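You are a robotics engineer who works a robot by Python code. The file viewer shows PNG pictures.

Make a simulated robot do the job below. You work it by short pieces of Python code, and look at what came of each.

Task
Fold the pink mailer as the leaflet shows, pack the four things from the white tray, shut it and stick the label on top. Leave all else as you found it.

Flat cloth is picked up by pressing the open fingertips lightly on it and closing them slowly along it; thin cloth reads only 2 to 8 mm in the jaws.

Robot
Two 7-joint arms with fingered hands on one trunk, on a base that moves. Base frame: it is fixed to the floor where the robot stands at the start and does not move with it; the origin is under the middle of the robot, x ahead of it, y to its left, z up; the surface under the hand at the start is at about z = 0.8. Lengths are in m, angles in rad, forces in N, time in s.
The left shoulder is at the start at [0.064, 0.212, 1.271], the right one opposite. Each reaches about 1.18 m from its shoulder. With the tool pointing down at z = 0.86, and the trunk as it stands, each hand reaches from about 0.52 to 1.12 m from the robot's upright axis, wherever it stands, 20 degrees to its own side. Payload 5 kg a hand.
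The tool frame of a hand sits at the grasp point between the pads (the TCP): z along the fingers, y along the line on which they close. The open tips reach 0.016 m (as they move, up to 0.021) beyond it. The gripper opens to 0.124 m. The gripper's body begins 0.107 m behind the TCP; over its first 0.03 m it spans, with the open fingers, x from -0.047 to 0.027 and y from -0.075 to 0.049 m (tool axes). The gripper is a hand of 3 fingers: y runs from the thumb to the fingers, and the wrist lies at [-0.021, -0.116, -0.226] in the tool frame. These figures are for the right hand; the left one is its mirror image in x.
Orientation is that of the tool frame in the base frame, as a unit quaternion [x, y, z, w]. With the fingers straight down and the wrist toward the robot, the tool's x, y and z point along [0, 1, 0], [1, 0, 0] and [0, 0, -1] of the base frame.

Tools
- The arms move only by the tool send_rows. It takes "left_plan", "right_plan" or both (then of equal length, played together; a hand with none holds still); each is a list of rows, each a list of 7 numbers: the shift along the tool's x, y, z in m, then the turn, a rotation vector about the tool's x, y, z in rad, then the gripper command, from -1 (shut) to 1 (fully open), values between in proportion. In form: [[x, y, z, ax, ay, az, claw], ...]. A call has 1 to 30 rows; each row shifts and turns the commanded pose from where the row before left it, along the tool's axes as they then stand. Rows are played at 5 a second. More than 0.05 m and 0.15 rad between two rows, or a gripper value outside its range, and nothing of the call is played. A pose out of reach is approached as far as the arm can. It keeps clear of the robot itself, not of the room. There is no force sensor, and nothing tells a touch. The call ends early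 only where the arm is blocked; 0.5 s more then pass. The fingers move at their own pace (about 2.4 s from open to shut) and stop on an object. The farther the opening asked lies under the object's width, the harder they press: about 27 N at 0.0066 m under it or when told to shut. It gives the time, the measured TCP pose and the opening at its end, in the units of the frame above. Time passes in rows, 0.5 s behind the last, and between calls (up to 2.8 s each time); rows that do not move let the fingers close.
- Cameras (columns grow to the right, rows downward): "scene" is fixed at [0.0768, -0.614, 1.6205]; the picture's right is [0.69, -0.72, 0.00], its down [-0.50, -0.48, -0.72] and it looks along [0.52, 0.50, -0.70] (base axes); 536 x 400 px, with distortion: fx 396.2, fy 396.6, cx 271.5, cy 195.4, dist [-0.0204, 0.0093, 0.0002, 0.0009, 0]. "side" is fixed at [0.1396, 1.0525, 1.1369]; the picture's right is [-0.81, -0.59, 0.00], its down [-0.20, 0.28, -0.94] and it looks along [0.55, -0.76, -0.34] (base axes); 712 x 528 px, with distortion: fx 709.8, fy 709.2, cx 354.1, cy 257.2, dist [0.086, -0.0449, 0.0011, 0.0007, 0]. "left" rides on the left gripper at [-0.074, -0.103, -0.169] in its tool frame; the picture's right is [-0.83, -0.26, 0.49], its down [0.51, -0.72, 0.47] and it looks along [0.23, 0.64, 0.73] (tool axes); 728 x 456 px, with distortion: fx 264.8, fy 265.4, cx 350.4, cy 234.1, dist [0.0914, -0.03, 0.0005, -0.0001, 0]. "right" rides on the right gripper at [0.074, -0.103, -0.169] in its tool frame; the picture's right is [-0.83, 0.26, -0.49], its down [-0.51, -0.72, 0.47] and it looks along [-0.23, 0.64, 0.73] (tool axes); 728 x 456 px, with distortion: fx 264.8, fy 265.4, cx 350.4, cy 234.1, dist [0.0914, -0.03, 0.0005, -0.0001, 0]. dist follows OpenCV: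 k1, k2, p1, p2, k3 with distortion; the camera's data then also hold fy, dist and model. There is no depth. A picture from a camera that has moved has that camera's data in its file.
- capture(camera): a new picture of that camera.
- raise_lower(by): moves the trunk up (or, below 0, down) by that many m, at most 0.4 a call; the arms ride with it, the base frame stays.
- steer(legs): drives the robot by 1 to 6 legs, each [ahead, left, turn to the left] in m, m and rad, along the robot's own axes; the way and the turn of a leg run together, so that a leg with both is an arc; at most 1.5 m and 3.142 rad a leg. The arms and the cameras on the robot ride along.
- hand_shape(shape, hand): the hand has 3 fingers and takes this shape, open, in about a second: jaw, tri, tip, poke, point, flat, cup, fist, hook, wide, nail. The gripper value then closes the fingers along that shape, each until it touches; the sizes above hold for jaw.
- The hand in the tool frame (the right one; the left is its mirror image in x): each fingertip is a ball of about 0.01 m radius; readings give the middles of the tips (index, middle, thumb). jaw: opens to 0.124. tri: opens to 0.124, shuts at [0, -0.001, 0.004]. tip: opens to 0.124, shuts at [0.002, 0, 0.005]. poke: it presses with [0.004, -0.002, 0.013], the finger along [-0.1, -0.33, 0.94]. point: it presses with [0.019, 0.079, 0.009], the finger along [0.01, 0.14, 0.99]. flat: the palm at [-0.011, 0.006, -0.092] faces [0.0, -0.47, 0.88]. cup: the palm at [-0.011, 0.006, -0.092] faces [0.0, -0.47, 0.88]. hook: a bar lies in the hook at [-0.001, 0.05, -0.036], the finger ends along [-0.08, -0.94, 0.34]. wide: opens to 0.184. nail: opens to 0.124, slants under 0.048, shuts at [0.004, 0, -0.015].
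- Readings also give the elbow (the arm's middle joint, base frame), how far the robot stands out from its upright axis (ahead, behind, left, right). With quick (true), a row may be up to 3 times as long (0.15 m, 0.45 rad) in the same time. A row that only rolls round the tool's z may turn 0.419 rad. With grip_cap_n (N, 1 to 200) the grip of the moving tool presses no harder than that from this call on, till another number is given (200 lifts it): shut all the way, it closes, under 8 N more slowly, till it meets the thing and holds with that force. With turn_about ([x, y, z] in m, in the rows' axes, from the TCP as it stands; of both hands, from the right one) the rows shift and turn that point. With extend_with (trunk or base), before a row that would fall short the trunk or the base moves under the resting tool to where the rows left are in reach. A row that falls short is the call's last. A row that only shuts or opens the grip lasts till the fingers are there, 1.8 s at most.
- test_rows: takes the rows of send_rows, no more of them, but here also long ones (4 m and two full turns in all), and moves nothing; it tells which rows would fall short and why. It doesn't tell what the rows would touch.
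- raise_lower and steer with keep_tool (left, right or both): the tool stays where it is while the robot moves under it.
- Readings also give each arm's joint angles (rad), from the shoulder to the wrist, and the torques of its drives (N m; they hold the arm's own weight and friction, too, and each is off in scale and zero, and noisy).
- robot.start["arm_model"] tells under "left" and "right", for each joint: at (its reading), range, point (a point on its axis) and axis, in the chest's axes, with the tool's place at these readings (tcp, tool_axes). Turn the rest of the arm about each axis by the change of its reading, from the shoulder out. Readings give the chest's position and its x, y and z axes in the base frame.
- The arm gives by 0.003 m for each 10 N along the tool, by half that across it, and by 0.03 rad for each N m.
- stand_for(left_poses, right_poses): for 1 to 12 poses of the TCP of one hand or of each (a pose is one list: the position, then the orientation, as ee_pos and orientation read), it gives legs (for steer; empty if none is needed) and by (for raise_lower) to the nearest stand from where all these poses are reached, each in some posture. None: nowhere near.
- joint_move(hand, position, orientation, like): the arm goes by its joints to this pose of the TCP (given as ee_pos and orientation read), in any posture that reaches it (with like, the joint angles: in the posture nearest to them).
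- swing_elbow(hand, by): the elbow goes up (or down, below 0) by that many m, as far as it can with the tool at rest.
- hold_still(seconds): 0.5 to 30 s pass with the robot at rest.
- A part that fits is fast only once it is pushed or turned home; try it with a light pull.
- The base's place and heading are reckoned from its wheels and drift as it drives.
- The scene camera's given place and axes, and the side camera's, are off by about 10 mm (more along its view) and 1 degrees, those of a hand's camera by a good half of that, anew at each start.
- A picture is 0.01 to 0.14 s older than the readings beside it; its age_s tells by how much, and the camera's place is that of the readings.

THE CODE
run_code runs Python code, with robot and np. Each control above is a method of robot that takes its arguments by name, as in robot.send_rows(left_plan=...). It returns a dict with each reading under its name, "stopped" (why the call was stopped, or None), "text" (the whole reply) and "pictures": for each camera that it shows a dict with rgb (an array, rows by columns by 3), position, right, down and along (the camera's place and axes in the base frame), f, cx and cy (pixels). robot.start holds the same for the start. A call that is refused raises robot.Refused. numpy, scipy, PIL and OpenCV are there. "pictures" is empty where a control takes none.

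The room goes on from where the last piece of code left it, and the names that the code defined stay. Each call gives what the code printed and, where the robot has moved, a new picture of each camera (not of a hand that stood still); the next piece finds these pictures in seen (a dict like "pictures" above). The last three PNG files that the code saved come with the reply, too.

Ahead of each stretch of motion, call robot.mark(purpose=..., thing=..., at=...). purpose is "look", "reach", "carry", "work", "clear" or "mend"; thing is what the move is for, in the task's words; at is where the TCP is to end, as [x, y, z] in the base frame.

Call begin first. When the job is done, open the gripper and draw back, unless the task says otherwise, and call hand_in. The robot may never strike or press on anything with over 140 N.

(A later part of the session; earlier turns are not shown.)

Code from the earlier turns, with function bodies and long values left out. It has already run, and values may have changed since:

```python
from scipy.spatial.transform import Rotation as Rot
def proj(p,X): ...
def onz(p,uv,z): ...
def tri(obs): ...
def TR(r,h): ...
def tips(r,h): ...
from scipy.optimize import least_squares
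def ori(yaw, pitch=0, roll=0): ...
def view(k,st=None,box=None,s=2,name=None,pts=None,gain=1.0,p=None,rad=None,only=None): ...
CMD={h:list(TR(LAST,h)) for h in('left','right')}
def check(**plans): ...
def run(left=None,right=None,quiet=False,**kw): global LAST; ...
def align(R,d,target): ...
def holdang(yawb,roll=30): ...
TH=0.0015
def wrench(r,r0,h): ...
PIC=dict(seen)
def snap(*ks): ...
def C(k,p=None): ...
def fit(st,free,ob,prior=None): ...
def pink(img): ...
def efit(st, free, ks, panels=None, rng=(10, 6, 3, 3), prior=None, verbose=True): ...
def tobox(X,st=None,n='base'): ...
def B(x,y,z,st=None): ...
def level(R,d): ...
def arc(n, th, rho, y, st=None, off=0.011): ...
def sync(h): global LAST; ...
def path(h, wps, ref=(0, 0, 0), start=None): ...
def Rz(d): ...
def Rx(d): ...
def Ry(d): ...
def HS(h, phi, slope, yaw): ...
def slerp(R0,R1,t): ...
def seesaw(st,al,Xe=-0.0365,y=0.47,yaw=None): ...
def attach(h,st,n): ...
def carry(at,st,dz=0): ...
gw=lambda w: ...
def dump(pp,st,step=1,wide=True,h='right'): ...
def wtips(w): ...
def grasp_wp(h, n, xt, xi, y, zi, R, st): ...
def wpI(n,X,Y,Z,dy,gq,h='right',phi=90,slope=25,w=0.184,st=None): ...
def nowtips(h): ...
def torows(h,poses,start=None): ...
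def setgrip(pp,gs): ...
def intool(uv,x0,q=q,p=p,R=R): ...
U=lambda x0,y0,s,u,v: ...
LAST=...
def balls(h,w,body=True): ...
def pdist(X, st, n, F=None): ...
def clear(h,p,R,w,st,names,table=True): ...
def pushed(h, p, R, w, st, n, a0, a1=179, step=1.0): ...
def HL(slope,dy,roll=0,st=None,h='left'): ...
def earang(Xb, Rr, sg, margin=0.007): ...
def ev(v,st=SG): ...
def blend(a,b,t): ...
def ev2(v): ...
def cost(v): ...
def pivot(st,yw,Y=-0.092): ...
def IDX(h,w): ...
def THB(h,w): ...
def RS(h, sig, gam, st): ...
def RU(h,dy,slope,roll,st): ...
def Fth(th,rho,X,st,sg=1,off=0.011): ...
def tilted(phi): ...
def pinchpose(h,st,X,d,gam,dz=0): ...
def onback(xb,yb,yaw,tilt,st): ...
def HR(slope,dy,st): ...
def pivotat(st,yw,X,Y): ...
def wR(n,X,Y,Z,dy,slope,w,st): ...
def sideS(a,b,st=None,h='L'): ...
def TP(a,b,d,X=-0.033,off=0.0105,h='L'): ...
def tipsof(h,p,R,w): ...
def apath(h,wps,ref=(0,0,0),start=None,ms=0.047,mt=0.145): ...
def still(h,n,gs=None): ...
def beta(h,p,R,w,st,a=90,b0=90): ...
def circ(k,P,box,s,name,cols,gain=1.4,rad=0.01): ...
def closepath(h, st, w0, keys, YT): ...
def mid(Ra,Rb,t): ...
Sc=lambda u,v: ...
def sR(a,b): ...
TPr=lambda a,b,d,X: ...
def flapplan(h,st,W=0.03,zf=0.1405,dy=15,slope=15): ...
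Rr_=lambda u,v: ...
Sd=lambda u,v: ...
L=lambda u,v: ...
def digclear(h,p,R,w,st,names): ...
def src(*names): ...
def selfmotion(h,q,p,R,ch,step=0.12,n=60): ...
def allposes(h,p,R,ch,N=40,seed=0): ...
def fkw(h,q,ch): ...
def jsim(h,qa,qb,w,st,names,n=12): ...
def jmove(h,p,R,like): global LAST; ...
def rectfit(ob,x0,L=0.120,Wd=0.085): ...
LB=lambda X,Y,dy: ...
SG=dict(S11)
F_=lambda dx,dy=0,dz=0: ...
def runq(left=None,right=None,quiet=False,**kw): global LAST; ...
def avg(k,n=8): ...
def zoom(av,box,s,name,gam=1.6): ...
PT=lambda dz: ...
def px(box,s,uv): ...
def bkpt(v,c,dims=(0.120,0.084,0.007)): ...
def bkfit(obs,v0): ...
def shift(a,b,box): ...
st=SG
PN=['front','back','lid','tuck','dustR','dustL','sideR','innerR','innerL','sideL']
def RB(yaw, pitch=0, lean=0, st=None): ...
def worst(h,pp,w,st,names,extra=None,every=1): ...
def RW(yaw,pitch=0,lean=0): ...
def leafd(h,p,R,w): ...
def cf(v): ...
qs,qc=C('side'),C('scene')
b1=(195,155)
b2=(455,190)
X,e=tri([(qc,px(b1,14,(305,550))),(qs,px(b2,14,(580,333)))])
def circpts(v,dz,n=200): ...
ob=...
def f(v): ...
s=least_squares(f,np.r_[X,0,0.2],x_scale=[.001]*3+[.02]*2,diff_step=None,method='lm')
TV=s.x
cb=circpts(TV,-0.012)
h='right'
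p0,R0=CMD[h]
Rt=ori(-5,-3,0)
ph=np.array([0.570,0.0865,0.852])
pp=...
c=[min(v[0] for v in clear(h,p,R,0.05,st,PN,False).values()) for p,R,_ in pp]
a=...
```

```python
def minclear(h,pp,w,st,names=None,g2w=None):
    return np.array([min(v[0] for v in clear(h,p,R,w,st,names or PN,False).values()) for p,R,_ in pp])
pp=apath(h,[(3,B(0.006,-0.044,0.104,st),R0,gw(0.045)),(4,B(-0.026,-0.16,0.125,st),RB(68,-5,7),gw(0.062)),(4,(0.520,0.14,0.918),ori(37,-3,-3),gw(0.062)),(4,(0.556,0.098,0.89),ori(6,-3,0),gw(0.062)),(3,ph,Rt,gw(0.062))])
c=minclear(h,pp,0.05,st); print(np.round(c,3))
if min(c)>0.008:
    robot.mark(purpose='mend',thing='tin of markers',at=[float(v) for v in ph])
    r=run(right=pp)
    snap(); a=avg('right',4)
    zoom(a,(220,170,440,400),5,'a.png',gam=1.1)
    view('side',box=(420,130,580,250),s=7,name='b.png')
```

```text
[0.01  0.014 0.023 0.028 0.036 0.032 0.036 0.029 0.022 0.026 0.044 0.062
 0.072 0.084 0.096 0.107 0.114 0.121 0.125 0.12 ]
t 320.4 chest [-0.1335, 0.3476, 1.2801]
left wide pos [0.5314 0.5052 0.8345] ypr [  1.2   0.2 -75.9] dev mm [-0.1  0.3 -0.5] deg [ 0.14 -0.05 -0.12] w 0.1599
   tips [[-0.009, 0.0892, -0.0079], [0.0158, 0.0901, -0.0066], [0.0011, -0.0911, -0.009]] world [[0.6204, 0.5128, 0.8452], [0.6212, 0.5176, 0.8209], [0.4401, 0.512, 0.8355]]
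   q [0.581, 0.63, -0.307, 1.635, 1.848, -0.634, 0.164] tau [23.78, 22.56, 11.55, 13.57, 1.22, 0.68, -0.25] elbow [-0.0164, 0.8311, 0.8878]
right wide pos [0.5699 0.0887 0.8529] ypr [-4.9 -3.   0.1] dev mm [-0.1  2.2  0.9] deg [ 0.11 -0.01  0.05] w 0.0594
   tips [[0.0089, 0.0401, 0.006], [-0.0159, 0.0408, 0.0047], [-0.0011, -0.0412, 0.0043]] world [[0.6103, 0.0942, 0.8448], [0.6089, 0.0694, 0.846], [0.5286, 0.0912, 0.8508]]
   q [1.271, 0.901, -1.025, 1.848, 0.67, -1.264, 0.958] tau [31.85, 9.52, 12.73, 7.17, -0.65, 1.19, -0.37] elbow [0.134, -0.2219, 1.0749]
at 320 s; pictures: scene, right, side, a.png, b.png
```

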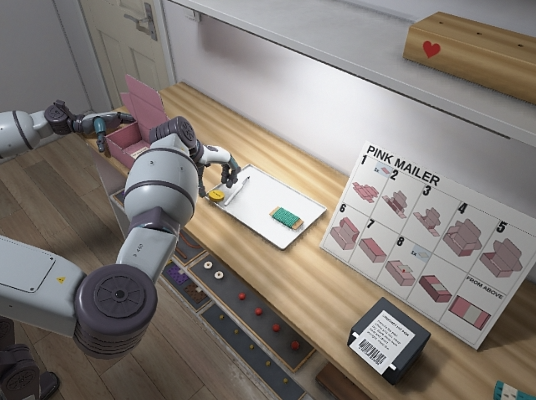

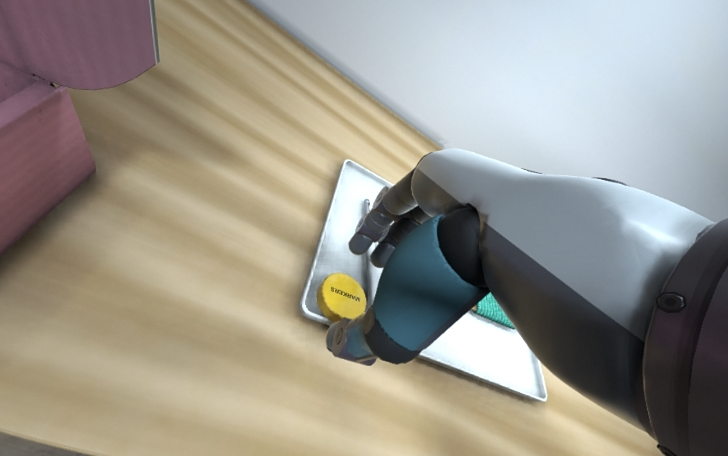

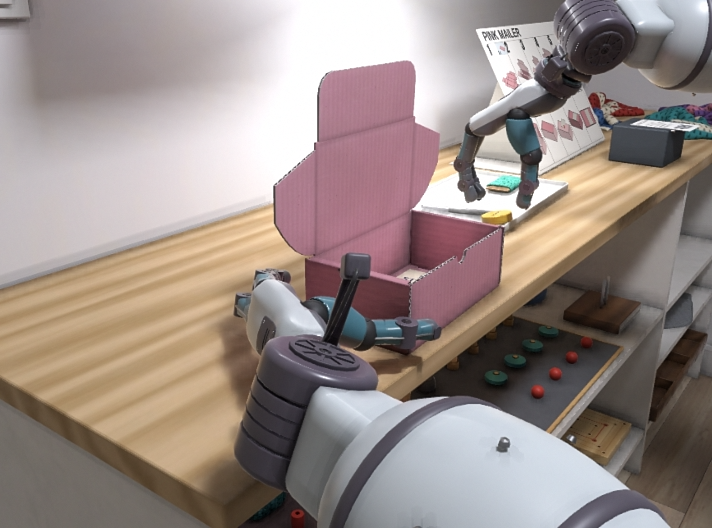

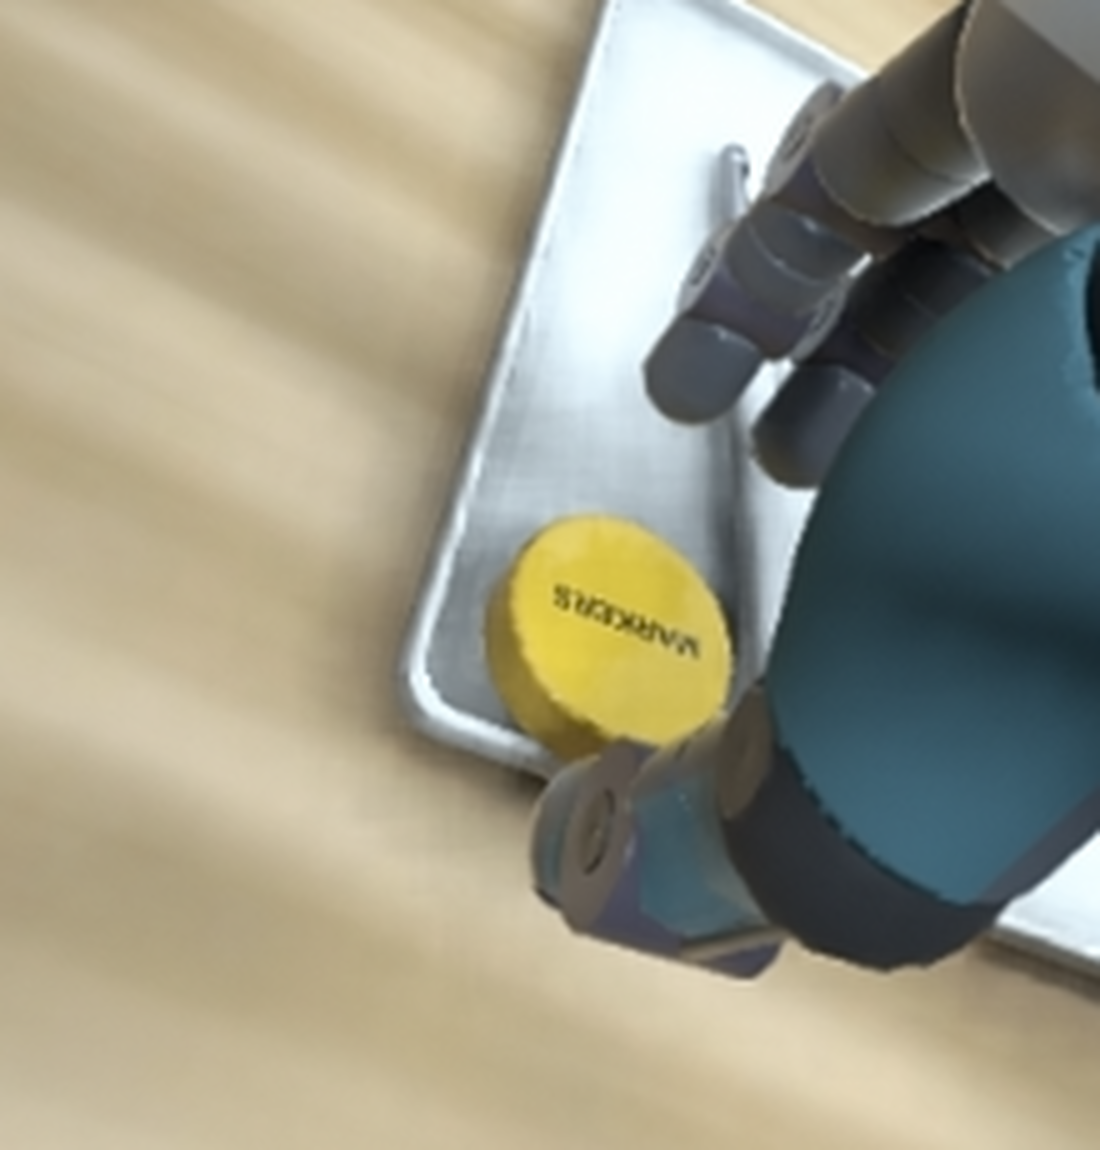

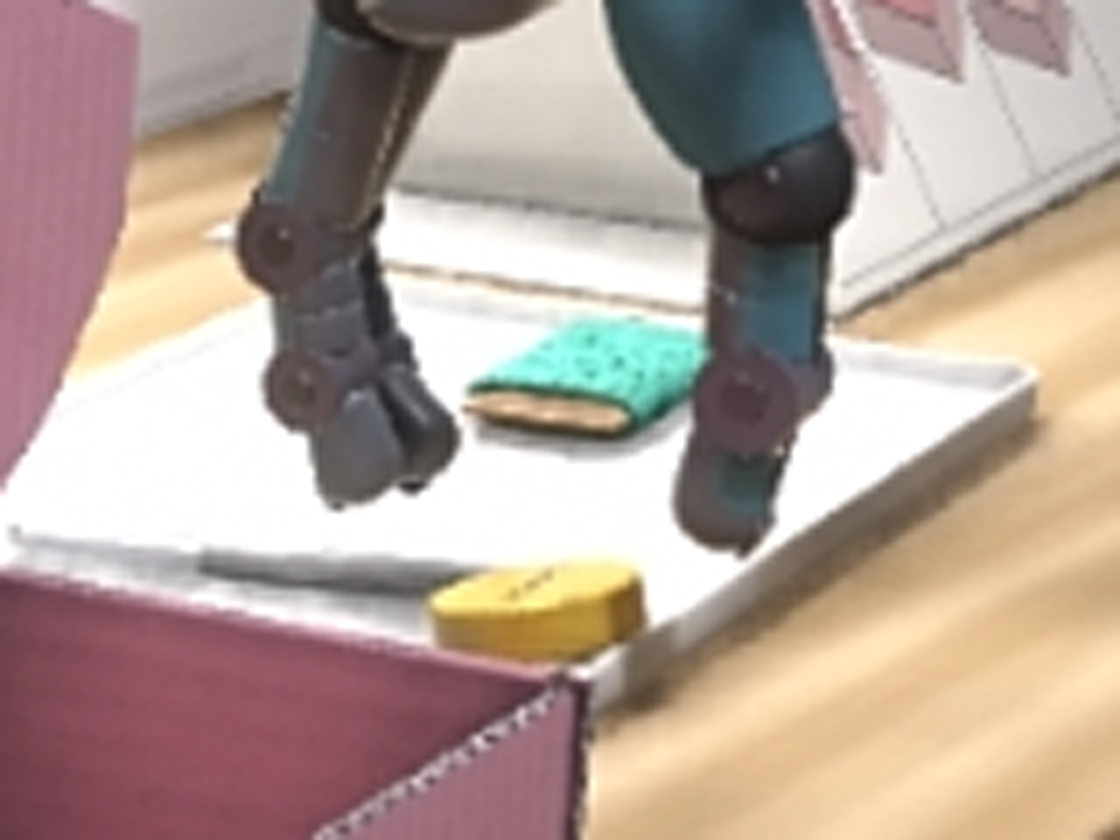

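```python
qr=C('right'); b1=(220,170)
ob2=[(qr,0,[px(b1,5,u) for u in [(510,600),(535,538),(595,513),(670,545),(722,615),(733,670),(715,715),(530,665),(580,720)]]),
     (qr,-0.012,[px(b1,5,u) for u in [(485,630),(500,695),(540,745)]])]
def f(v): return np.concatenate([[np.linalg.norm(proj(q,circpts(np.r_[v[:2],0.8213,v[2:]],dz,900))-u,axis=1).min() for u in U_] for q,dz,U_ in ob2])
s=least_squares(f,[0.572,0.085,-0.04,0.21],x_scale=[.001]*2+[.02]*2,method='lm'); print(np.round(s.x,4),np.round(s.fun,1))
print('rim',np.round(onz(qr,[px(b1,5,u) for u in [(412,680),(470,480),(520,300),(470,730),(530,750),(1050,935)]],0.8125),4))
print('hook',np.round(onz(qr,[px(b1,5,u) for u in [(735,155),(738,450),(742,550)]],0.8088),4))
print('tips vs picture',proj(qr,tips(LAST,'right')),px(b1,5,(697,370)))
```

```text
[ 0.5695  0.0871 -0.0022  0.2586] [0.4 0.6 0.1 0.2 0.3 0.1 0.8 0.3 0.1 0.8 0.4 0.3]
rim [[ 0.5488  0.1186  0.8125]
 [ 0.5867  0.1206  0.8125]
 [ 0.6279  0.1231  0.8125]
 [ 0.5448  0.1064  0.8125]
 [ 0.5454  0.0951  0.8125]
 [ 0.5509 -0.0187  0.8125]]
hook [[0.6977 0.084  0.8088]
 [0.6214 0.0665 0.8088]
 [0.6    0.0609 0.8088]]
tips vs picture [[360.42531466 243.15259239]
 [383.25563071 255.39495465]
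 [345.79499457 334.73952963]] [359.  243.6]
at 320 s; pictures: none, as the robot has not moved
```

```python
h='right'
Rt=ori(3.5,-2,0); pg=np.array([0.5685,0.0875,0.8207])
a=apath(h,[(3,pg,Rt,None)])
b=[(pg,Rt,gw(0.030))]*3
c=apath(h,[(3,pg+[-0.003,0.002,0.030],ori(8,-2,0),None)],start=b[-1])
robot.mark(purpose='mend',thing='tin of markers',at=[float(v) for v in pg])
r=run(right=a+b+c,grip_cap_n=12)
snap(); A0=PIC['right']['rgb'].copy()
view('right',box=(260,190,420,380),s=6,name='a.png',gain=1.2)
view('side',box=(440,150,560,240),s=9,name='b.png')
```

```text
t 323.7 chest [-0.1342, 0.348, 1.2784]
left wide pos [0.5312 0.5051 0.8342] ypr [  1.4  -0.  -75.9] dev mm [-0.3  0.2 -0.8] deg [ 0.07  0.01 -0.17] w 0.1599
   tips [[-0.009, 0.0892, -0.0079], [0.0158, 0.0901, -0.0066], [0.0011, -0.0911, -0.009]] world [[0.6203, 0.5126, 0.8448], [0.621, 0.5174, 0.8205], [0.4399, 0.512, 0.8353]]
   q [0.581, 0.63, -0.307, 1.637, 1.848, -0.632, 0.168] tau [24.77, 23.81, 11.96, 14.23, 1.19, 0.88, -0.17] elbow [-0.0183, 0.8307, 0.8882]
right wide pos [0.5636 0.0918 0.851 ] ypr [ 8.  -1.9 -0.1] dev mm [-1.9  2.3  0.3] deg [-0.1  -0.14 -0.05] w 0.037
   tips [[0.0091, 0.0278, 0.0052], [-0.0158, 0.0291, 0.0047], [-0.0006, -0.0293, 0.0045]] world [[0.5897, 0.1046, 0.8449], [0.5944, 0.0801, 0.8454], [0.5345, 0.0871, 0.8475]]
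   q [1.283, 0.944, -1.049, 1.847, 0.771, -1.117, 0.735] tau [32.68, 9.28, 14.23, 6.87, -0.46, 1.35, -0.43] elbow [0.126, -0.2367, 1.0814]
at 324 s; pictures: scene, right, side, a.png, b.png
```

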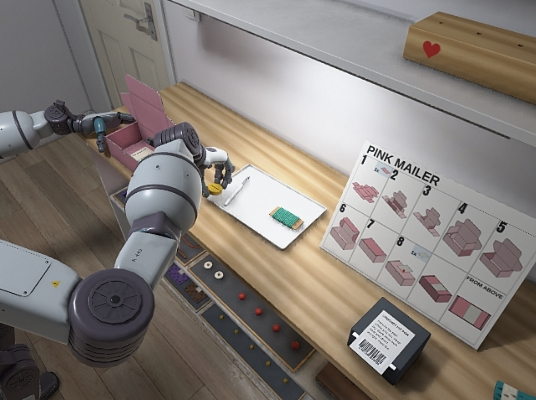

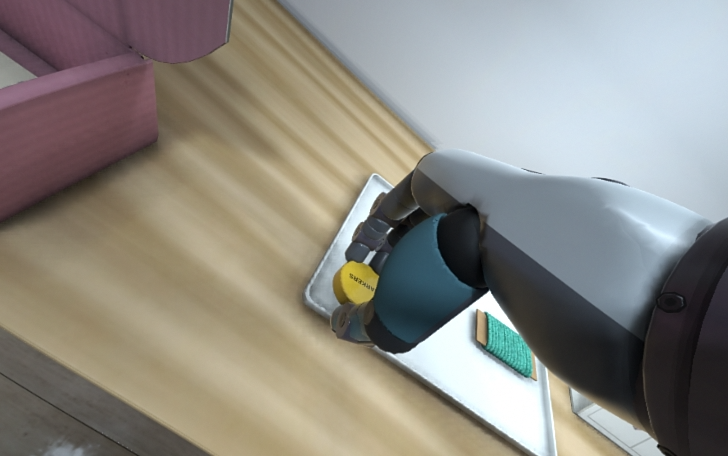

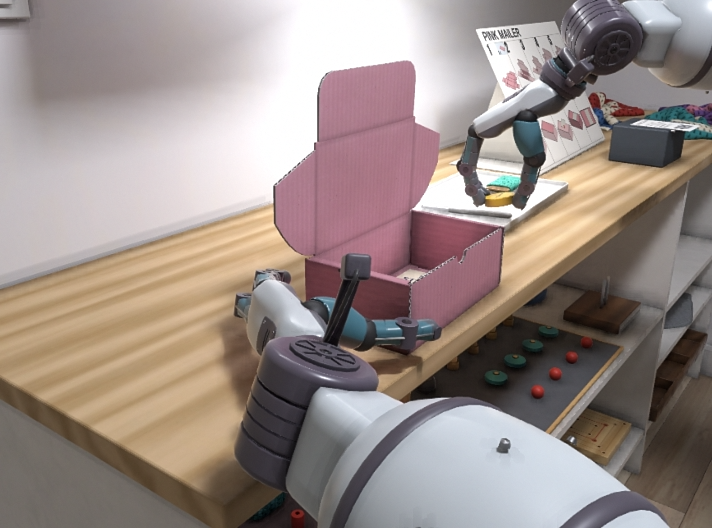

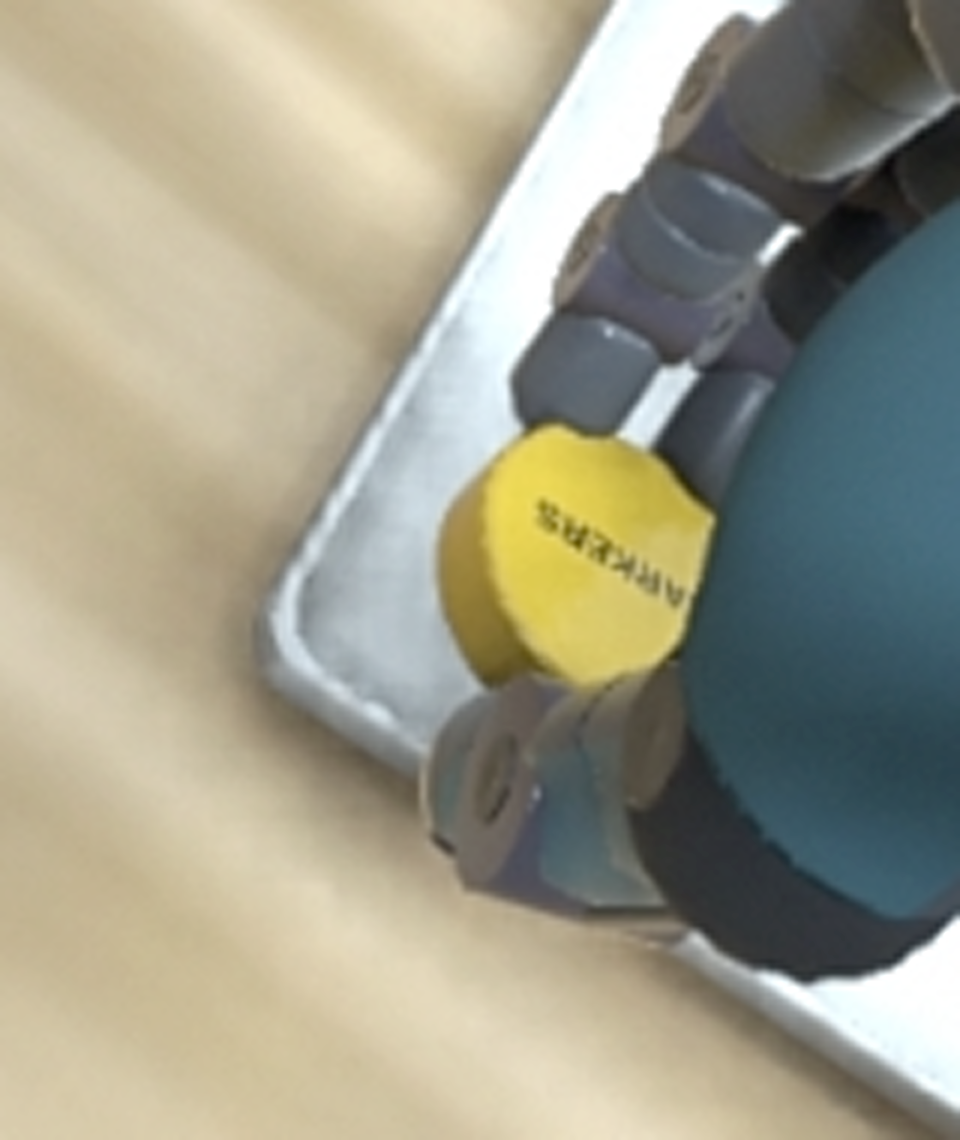

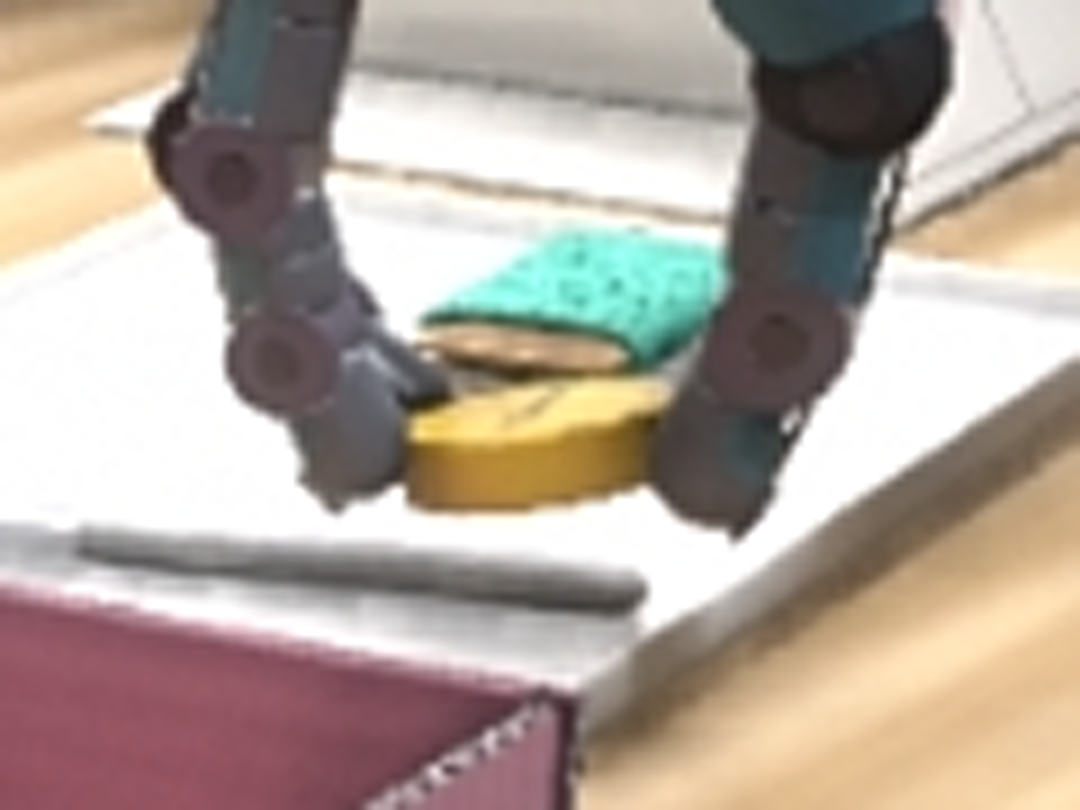

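```python
X,Y=0.016,-0.041
Re=RB(88,-5,10.5); pe=B(X,Y,0.0305,st)
print(np.round(pe+wtips(0.038)@Re.T,4)[:,2],{k:v for k,v in clear(h,pe,Re,0.052,st,PN,False).items() if v[0]<0.03})
pp=apath(h,[(3,(0.545,0.125,0.895),ori(31,-2,-2),None),(3,(0.512,0.19,0.918),ori(55,-2,-5),None),(4,B(-0.004,-0.066,0.116,st),RB(84,-4,10),None),(2,B(X-0.004,Y,0.088,st),Re,None),(3,pe,Re,None)])
c=minclear(h,pp,0.04,st); print(len(pp),np.round(c,3))
if min(c)>0.008:
    robot.mark(purpose='carry',thing='tin of markers',at=[float(v) for v in pe])
    r=run(right=pp)
    snap()
    view('right',box=(150,80,520,456),s=3,name='a.png',gain=1.5)
```

```text
[0.8232 0.8268 0.8314] {'back': (0.0153, 'm2'), 'lid': (0.0199, 'palm'), 'tuck': (0.0181, 'wrist'), 'dustR': (0.0255, 'wrist'), 'sideR': (0.0152, 't1'), 'innerR': (0.0087, 't1')}
18 [0.111 0.099 0.087 0.073 0.06  0.047 0.03  0.022 0.025 0.028 0.027 0.03
 0.029 0.024 0.018 0.016 0.013 0.011]
t 327.6 chest [-0.1334, 0.3483, 1.2792]
left wide pos [0.5313 0.5052 0.8348] ypr [  1.2   0.2 -75.9] dev mm [-0.2  0.3 -0.2] deg [ 0.14 -0.05 -0.12] w 0.1599
   tips [[-0.009, 0.0892, -0.0079], [0.0158, 0.0901, -0.0066], [0.0011, -0.0911, -0.009]] world [[0.6203, 0.5128, 0.8455], [0.6211, 0.5176, 0.8212], [0.44, 0.512, 0.8358]]
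   q [0.581, 0.63, -0.307, 1.635, 1.848, -0.632, 0.166] tau [24.35, 23.3, 12.21, 13.51, 1.27, 0.73, -0.28] elbow [-0.0183, 0.8307, 0.8882]
right wide pos [0.5442 0.3621 0.8308] ypr [ 89.5  -4.4 -10.7] dev mm [-1.7  1.4 -0.2] deg [ 0.18 -0.21 -0.07] w 0.0372
   tips [[0.0091, 0.0278, 0.0052], [-0.0158, 0.0291, 0.0047], [-0.0006, -0.0293, 0.0045]] world [[0.5369, 0.3895, 0.8219], [0.5613, 0.3906, 0.8269], [0.5449, 0.3325, 0.8287]]
   q [1.449, 0.552, -1.236, 1.635, 1.302, -1.052, -0.675] tau [39.14, -0.57, 12.59, 7.37, 0.58, 1.45, -0.45] elbow [0.2525, -0.0858, 1.0589]
at 328 s; pictures: scene, right, side, a.png
```

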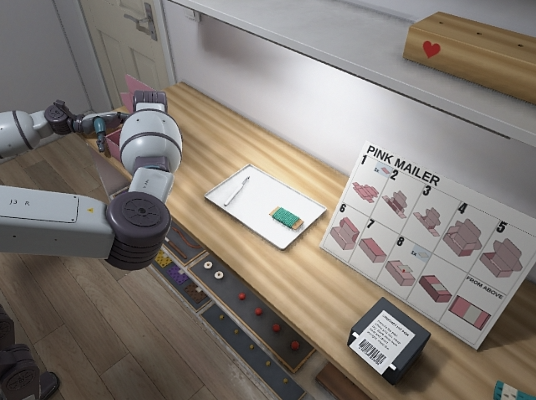

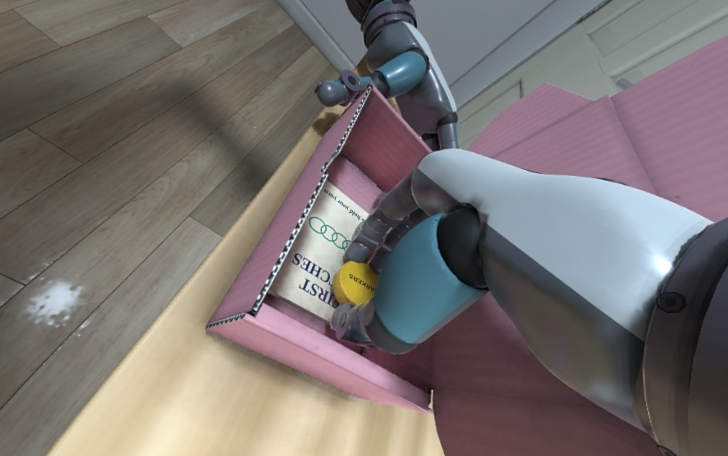

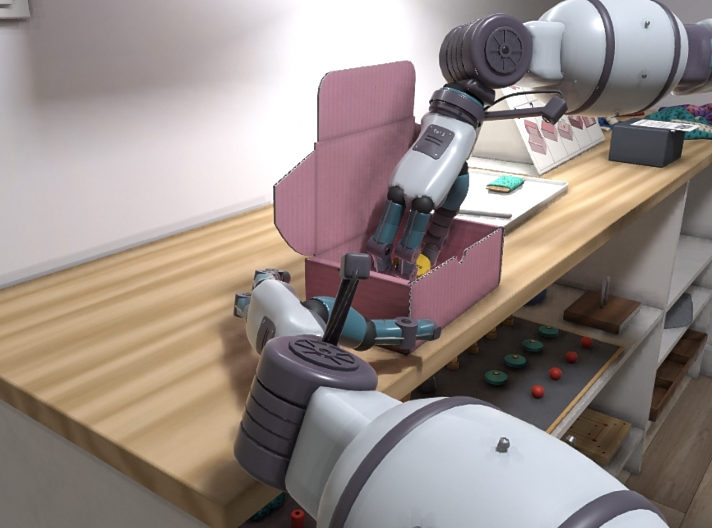

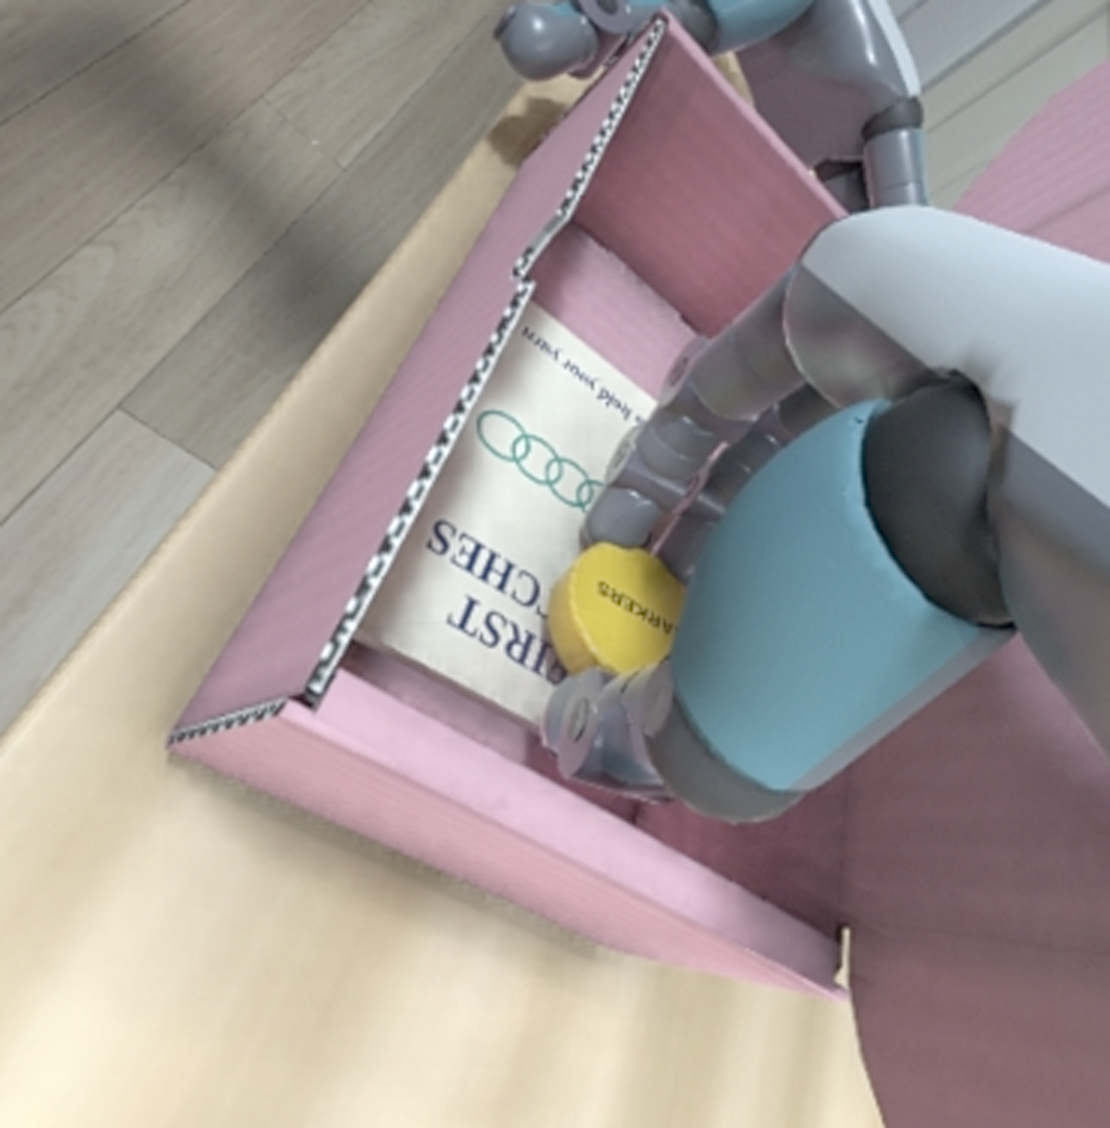

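```python
h='right'; p0,R0=CMD[h]
o=[(p0,R0,gw(0.053))]*2
a=apath(h,[(3,B(0.004,-0.046,0.104,st),RB(87,-4,10),gw(0.058))],start=o[-1])
print(np.round(minclear(h,o+a,0.054,st),3))
robot.mark(purpose='clear',thing='tin of markers',at=[float(v) for v in a[-1][0]])
r=run(right=o+a)
snap()
view('right',box=(150,80,520,456),s=3,name='a.png',gain=1.5,st=SG)
```

```text
[0.008 0.008 0.007 0.01  0.023]
t 330.1 chest [-0.1332, 0.3484, 1.279]
left wide pos [0.5313 0.5052 0.8343] ypr [  1.4  -0.  -75.9] dev mm [-0.2  0.3 -0.7] deg [ 0.07  0.01 -0.17] w 0.1599
   tips [[-0.009, 0.0892, -0.0079], [0.0158, 0.0901, -0.0066], [0.0011, -0.0911, -0.009]] world [[0.6204, 0.5127, 0.8449], [0.6211, 0.5175, 0.8206], [0.44, 0.5121, 0.8354]]
   q [0.581, 0.63, -0.307, 1.635, 1.848, -0.632, 0.166] tau [24.77, 23.77, 11.98, 13.82, 1.14, 0.87, -0.16] elbow [-0.0183, 0.8307, 0.8882]
right wide pos [0.5341 0.355  0.9051] ypr [ 88.5  -3.7 -10.4] dev mm [ 0.  -0.4  0.6] deg [-0.2  -0.39 -0.13] w 0.0583
   tips [[0.008, 0.0388, 0.005], [-0.0159, 0.0392, 0.0049], [-0.0004, -0.04, 0.0028]] world [[0.5286, 0.3936, 0.8963], [0.5521, 0.3933, 0.9007], [0.5335, 0.3149, 0.9049]]
   q [1.511, 0.592, -1.197, 1.731, 1.342, -1.126, -0.59] tau [39.32, -0.54, 13.49, 6.18, 0.8, 1.38, -0.41] elbow [0.2596, -0.1058, 1.0887]
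at 330 s; pictures: scene, right, side, a.png
```

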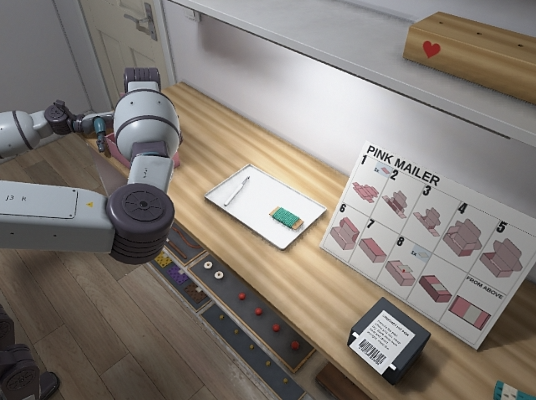

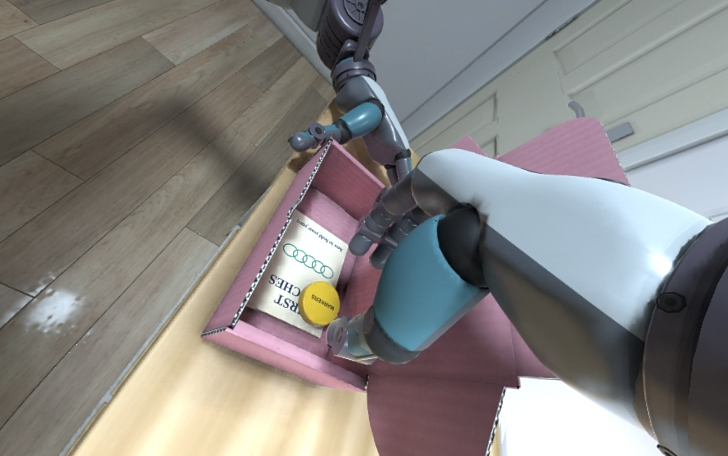

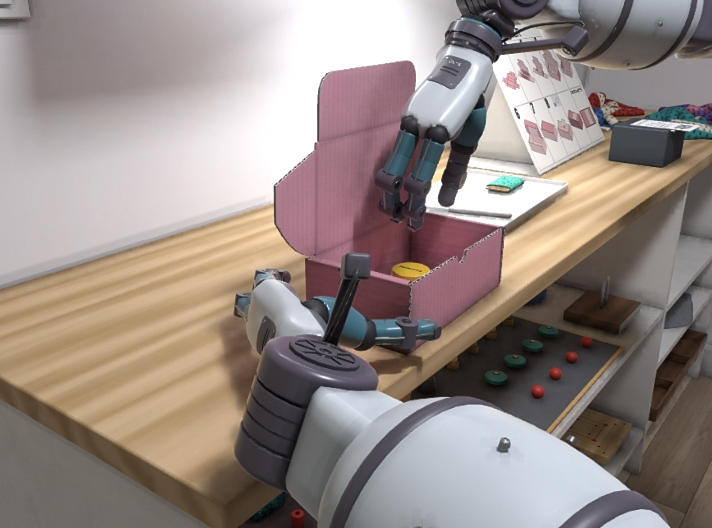

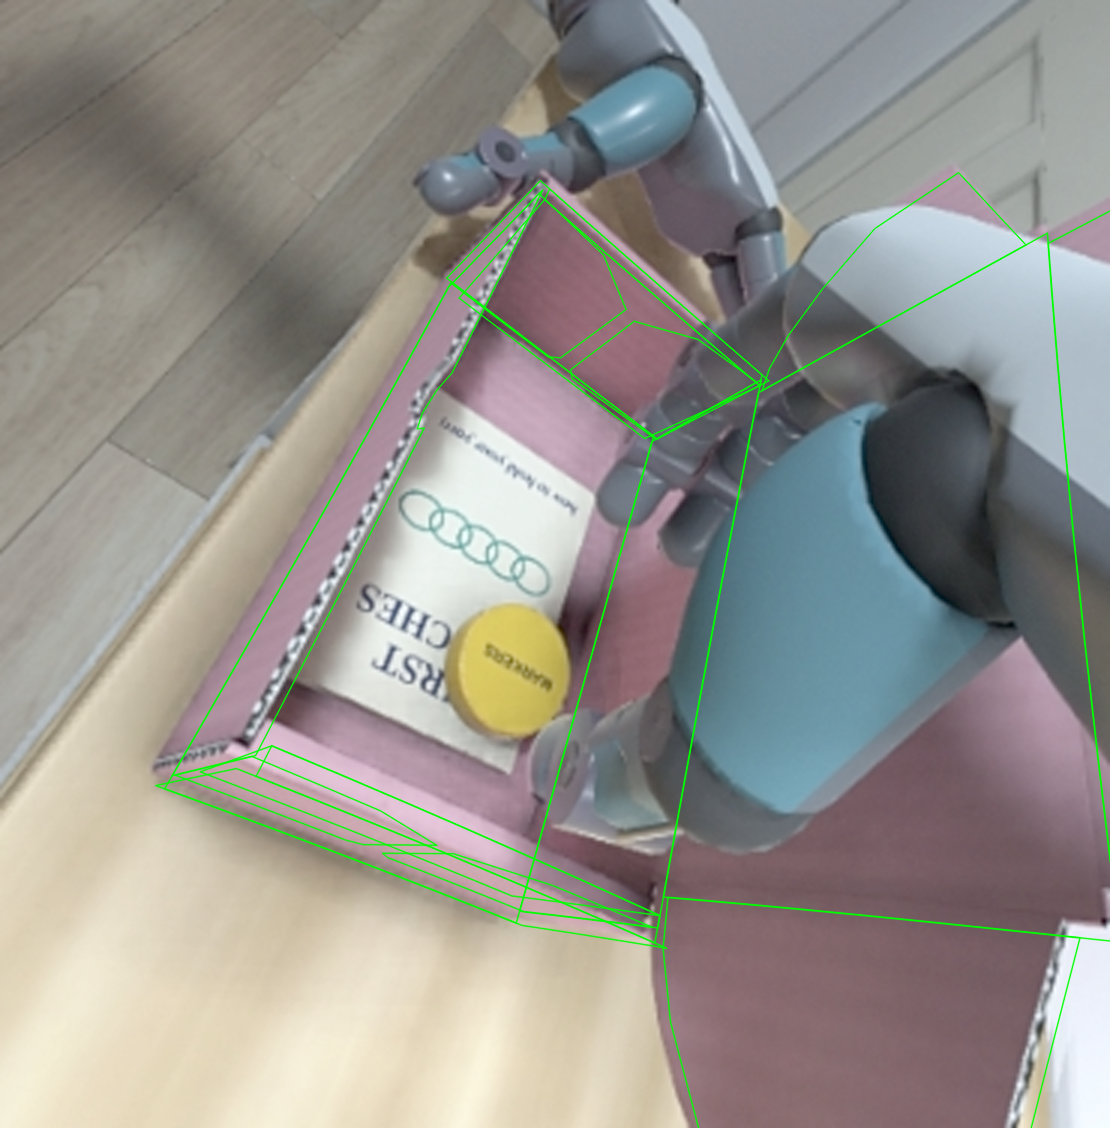

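```python
qr=C('right'); b1=(150,80)
print('tin in box',np.round(tobox(onz(qr,[px(b1,3,(515,669))],0.8225),SG),4),'booklet',np.round(tobox(onz(qr,[px(b1,3,u) for u in [(592,490),(512,770),(296,685),(445,395)]],0.8105),SG),4))
print('walls',np.round(tobox(onz(qr,[px(b1,3,u) for u in [(545,177),(250,738),(653,925)]],0.8745),SG),4))
h='right'
Ry_=ori(4,0,0); pg=np.array([0.6494,-0.119,0.8203])
pp=apath(h,[(4,B(-0.024,-0.17,0.125,st),RB(68,-3,7),gw(0.066)),(4,(0.545,0.08,0.915),ori(40,-2,-3),None),(5,(0.635,-0.095,0.875),ori(9,0,0),None),(2,pg+[0,0,0.018],Ry_,None),(2,pg,Ry_,None)])
b=[(pg,Ry_,gw(0.032))]*3
c=apath(h,[(3,pg+[-0.006,0.006,0.030],ori(8,0,0),None)],start=b[-1])
cl=minclear(h,pp,0.064,st); print(len(pp),np.round(cl,3))
if min(cl)>0.012:
    robot.mark(purpose='reach',thing='yarn card',at=[float(v) for v in pg])
    r=run(right=pp+b+c,grip_cap_n=12)
    snap(); A0=PIC['right']['rgb'].copy()
    view('right',box=(240,170,460,400),s=5,name='a.png',gain=1.2)
    view('side',box=(440,120,560,220),s=9,name='b.png')
```

```text
tin in box [[ 0.0188 -0.0402  0.0212]] booklet [[ 0.0327  0.0519  0.0092]
 [ 0.0369 -0.0676  0.0092]
 [-0.0446 -0.0723  0.0092]
 [-0.0441  0.0491  0.0092]]
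walls [[-0.0629  0.1111  0.0733]
 [-0.0644 -0.1018  0.0733]
 [ 0.0577 -0.1044  0.0733]]
17 [0.022 0.034 0.032 0.033 0.023 0.03  0.072 0.109 0.152 0.201 0.246 0.269
 0.276 0.278 0.278 0.277 0.276]
t 335.5 chest [-0.1332, 0.3483, 1.279]
left wide pos [0.5313 0.5052 0.8345] ypr [  1.4  -0.  -75.9] dev mm [-0.2  0.3 -0.5] deg [ 0.07  0.01 -0.17] w 0.1599
   tips [[-0.009, 0.0892, -0.0079], [0.0158, 0.0901, -0.0066], [0.0011, -0.0911, -0.009]] world [[0.6204, 0.5127, 0.8451], [0.6211, 0.5175, 0.8208], [0.44, 0.5121, 0.8356]]
   q [0.581, 0.63, -0.307, 1.635, 1.848, -0.632, 0.166] tau [24.17, 24.07, 11.77, 13.91, 1.09, 0.87, -0.22] elbow [-0.0183, 0.8307, 0.8882]
right wide pos [ 0.6417 -0.1107  0.8495] ypr [ 8.  -0.1  0.1] dev mm [-1.7  2.3 -0.8] deg [0.08 0.09 0.03] w 0.0413
   tips [[0.0088, 0.0291, 0.0046], [-0.0146, 0.0286, 0.0052], [0.0006, -0.0321, 0.0026]] world [[0.6693, -0.0979, 0.8449], [0.6721, -0.1212, 0.8442], [0.6098, -0.1146, 0.8469]]
   q [1.325, 1.038, -1.011, 1.461, 1.103, -0.869, 0.257] tau [33.77, 14.06, 12.24, 5.57, 0.13, 1.62, -0.6] elbow [0.1048, -0.2629, 1.1184]
at 336 s; pictures: scene, right, side, a.png, b.png
```

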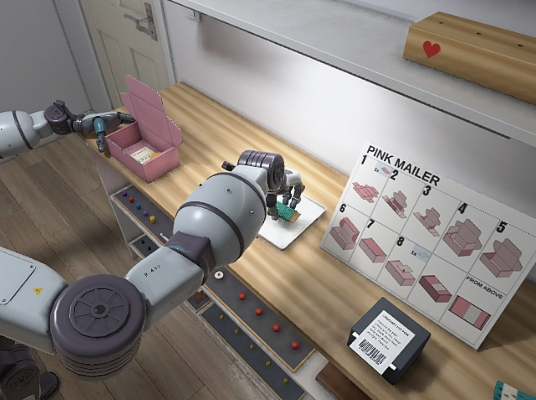

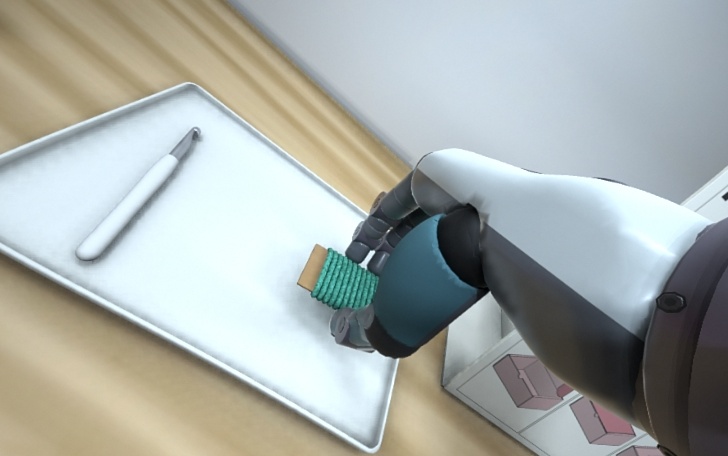

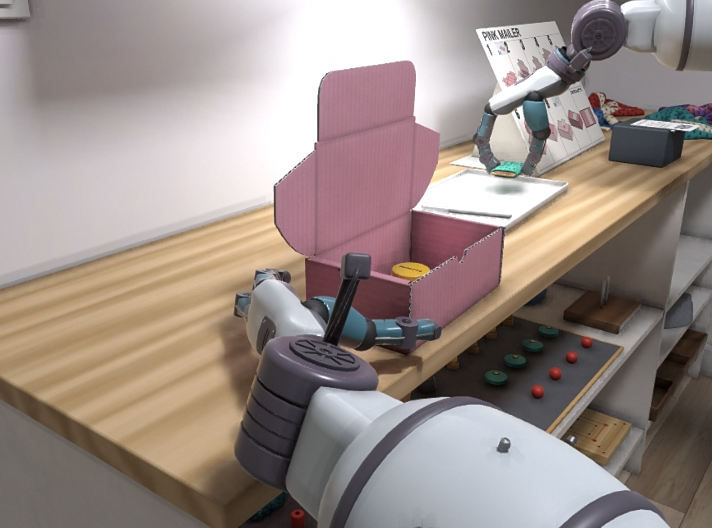

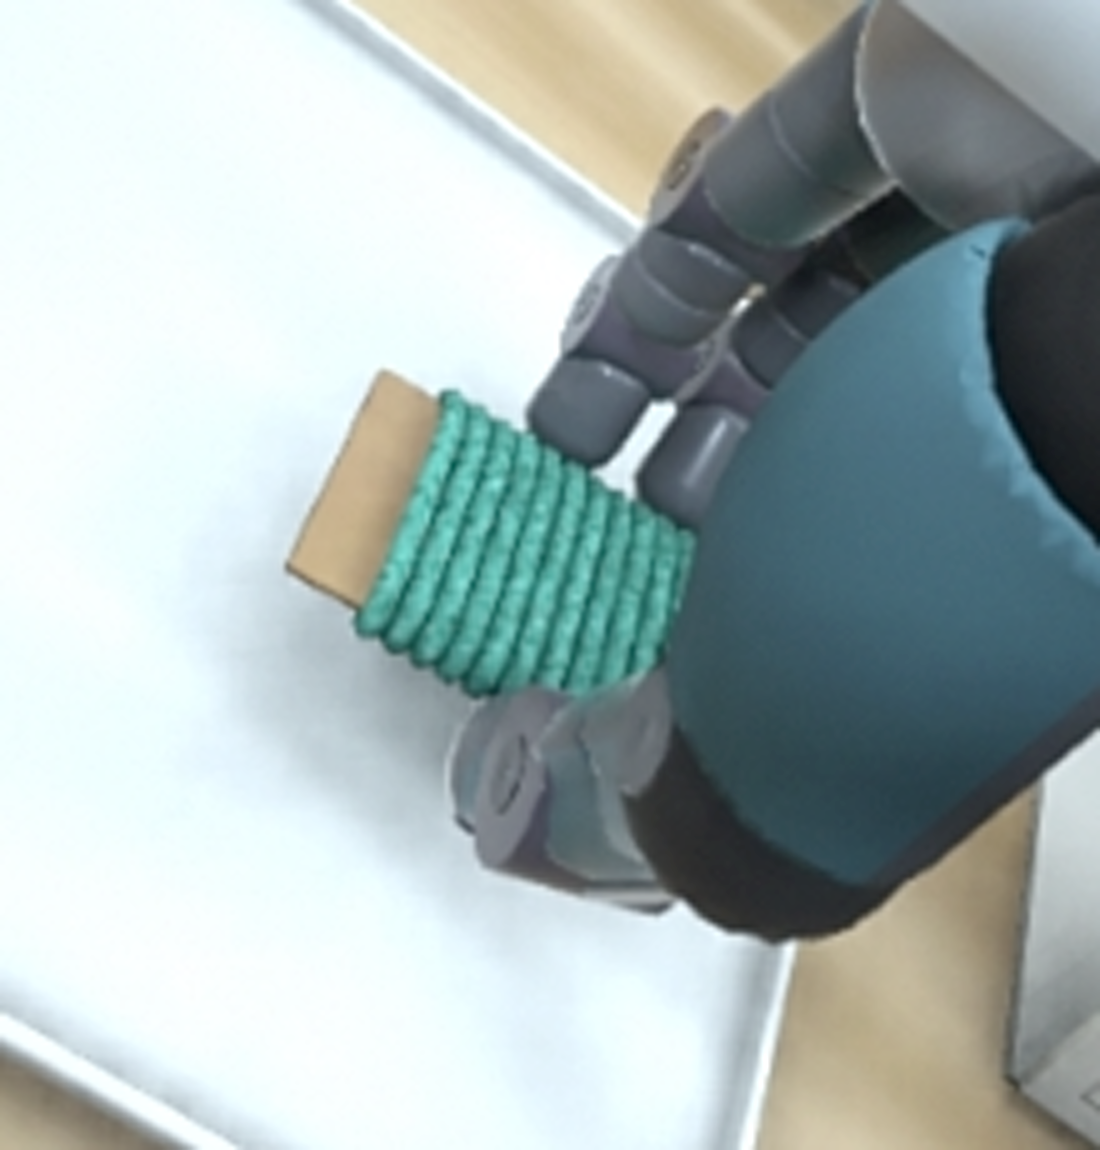

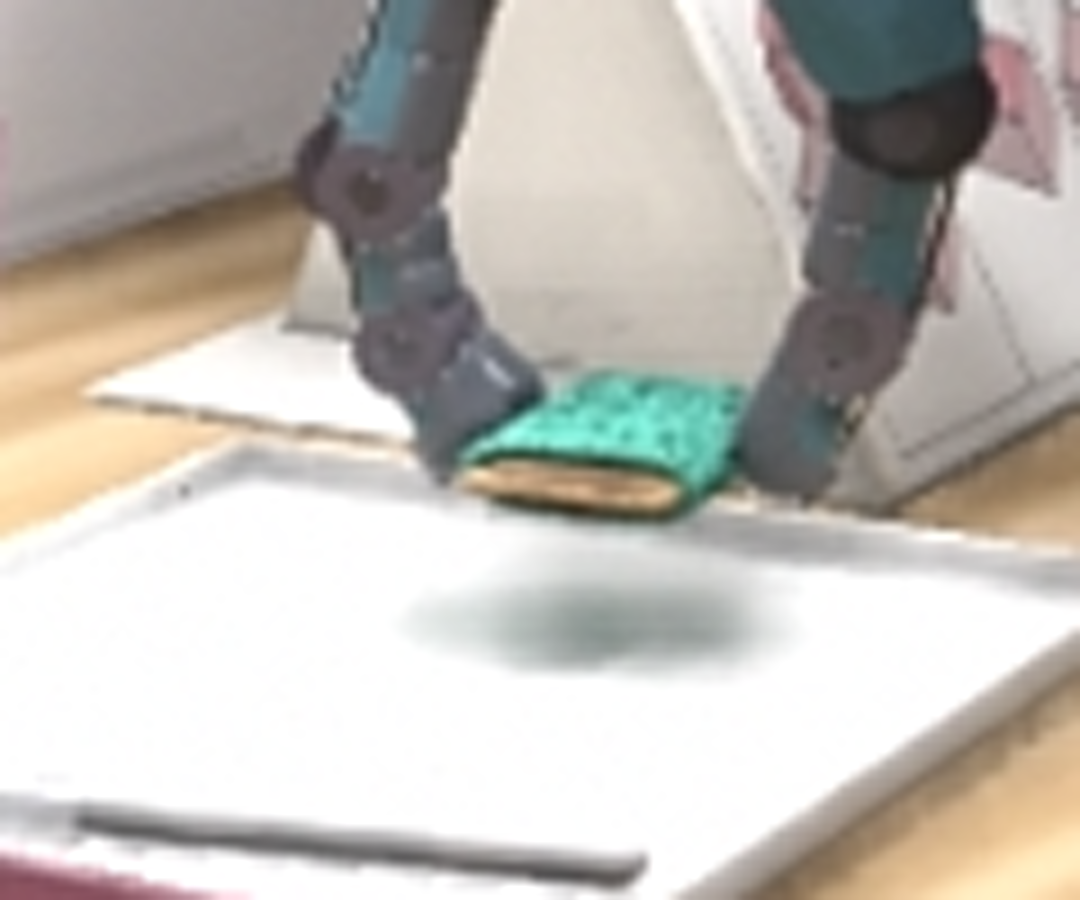

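```python
h='right'; qr=C('right'); p,R=TR(LAST,h); b1=(240,170)
cc=onz(qr,[px(b1,5,u) for u in [(384,368),(288,568)]],p[2]-0.0085); print(np.round((cc-p)@R,4))
print('hook',np.round(onz(qr,[(88,249),(172,158),(196,132)],0.8088),4))
YP=np.array([[x,y,z] for x in np.linspace(-0.049,0.046,9) for y in (-0.024,0,0.022) for z in (0.001,0.017)])
for Y,pit in [(0.020,0),(0.024,3),(0.020,2)]:
    Re=RB(90,pit,6); pe=B(-0.003,Y,0.0295,st)
    print(np.round(pe+wtips(0.041)@Re.T,4)[:,2],(pe+YP@Re.T)[:,2].min().round(4),{k:v for k,v in clear(h,pe,Re,0.055,st,PN,False).items() if v[0]<0.03})
```

```text
[[ 0.0428  0.0194  0.0085]
 [ 0.0431 -0.0202  0.0086]]
hook [[0.5713 0.0458 0.8088]
 [0.6604 0.0709 0.8088]
 [0.6984 0.0811 0.8088]]
[0.8251 0.8269 0.828 ] 0.8083 {'lid': (0.0234, 'wrist'), 'tuck': (0.0048, 'wrist'), 'innerL': (0.0064, 'm0'), 'sideL': (0.0129, 'm0')}
[0.8266 0.8286 0.8264] 0.8071 {'lid': (0.0214, 'wrist'), 'tuck': (0.0051, 'wrist'), 'dustR': (0.0274, 'wrist'), 'innerL': (0.005, 'm0'), 'sideL': (0.0114, 'm0')}
[0.8261 0.828  0.8269] 0.8075 {'lid': (0.0221, 'wrist'), 'tuck': (0.0055, 'wrist'), 'dustR': (0.0286, 'wrist'), 'innerL': (0.008, 'm0'), 'sideL': (0.0145, 'm0')}
at 336 s; pictures: none, as the robot has not moved
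```

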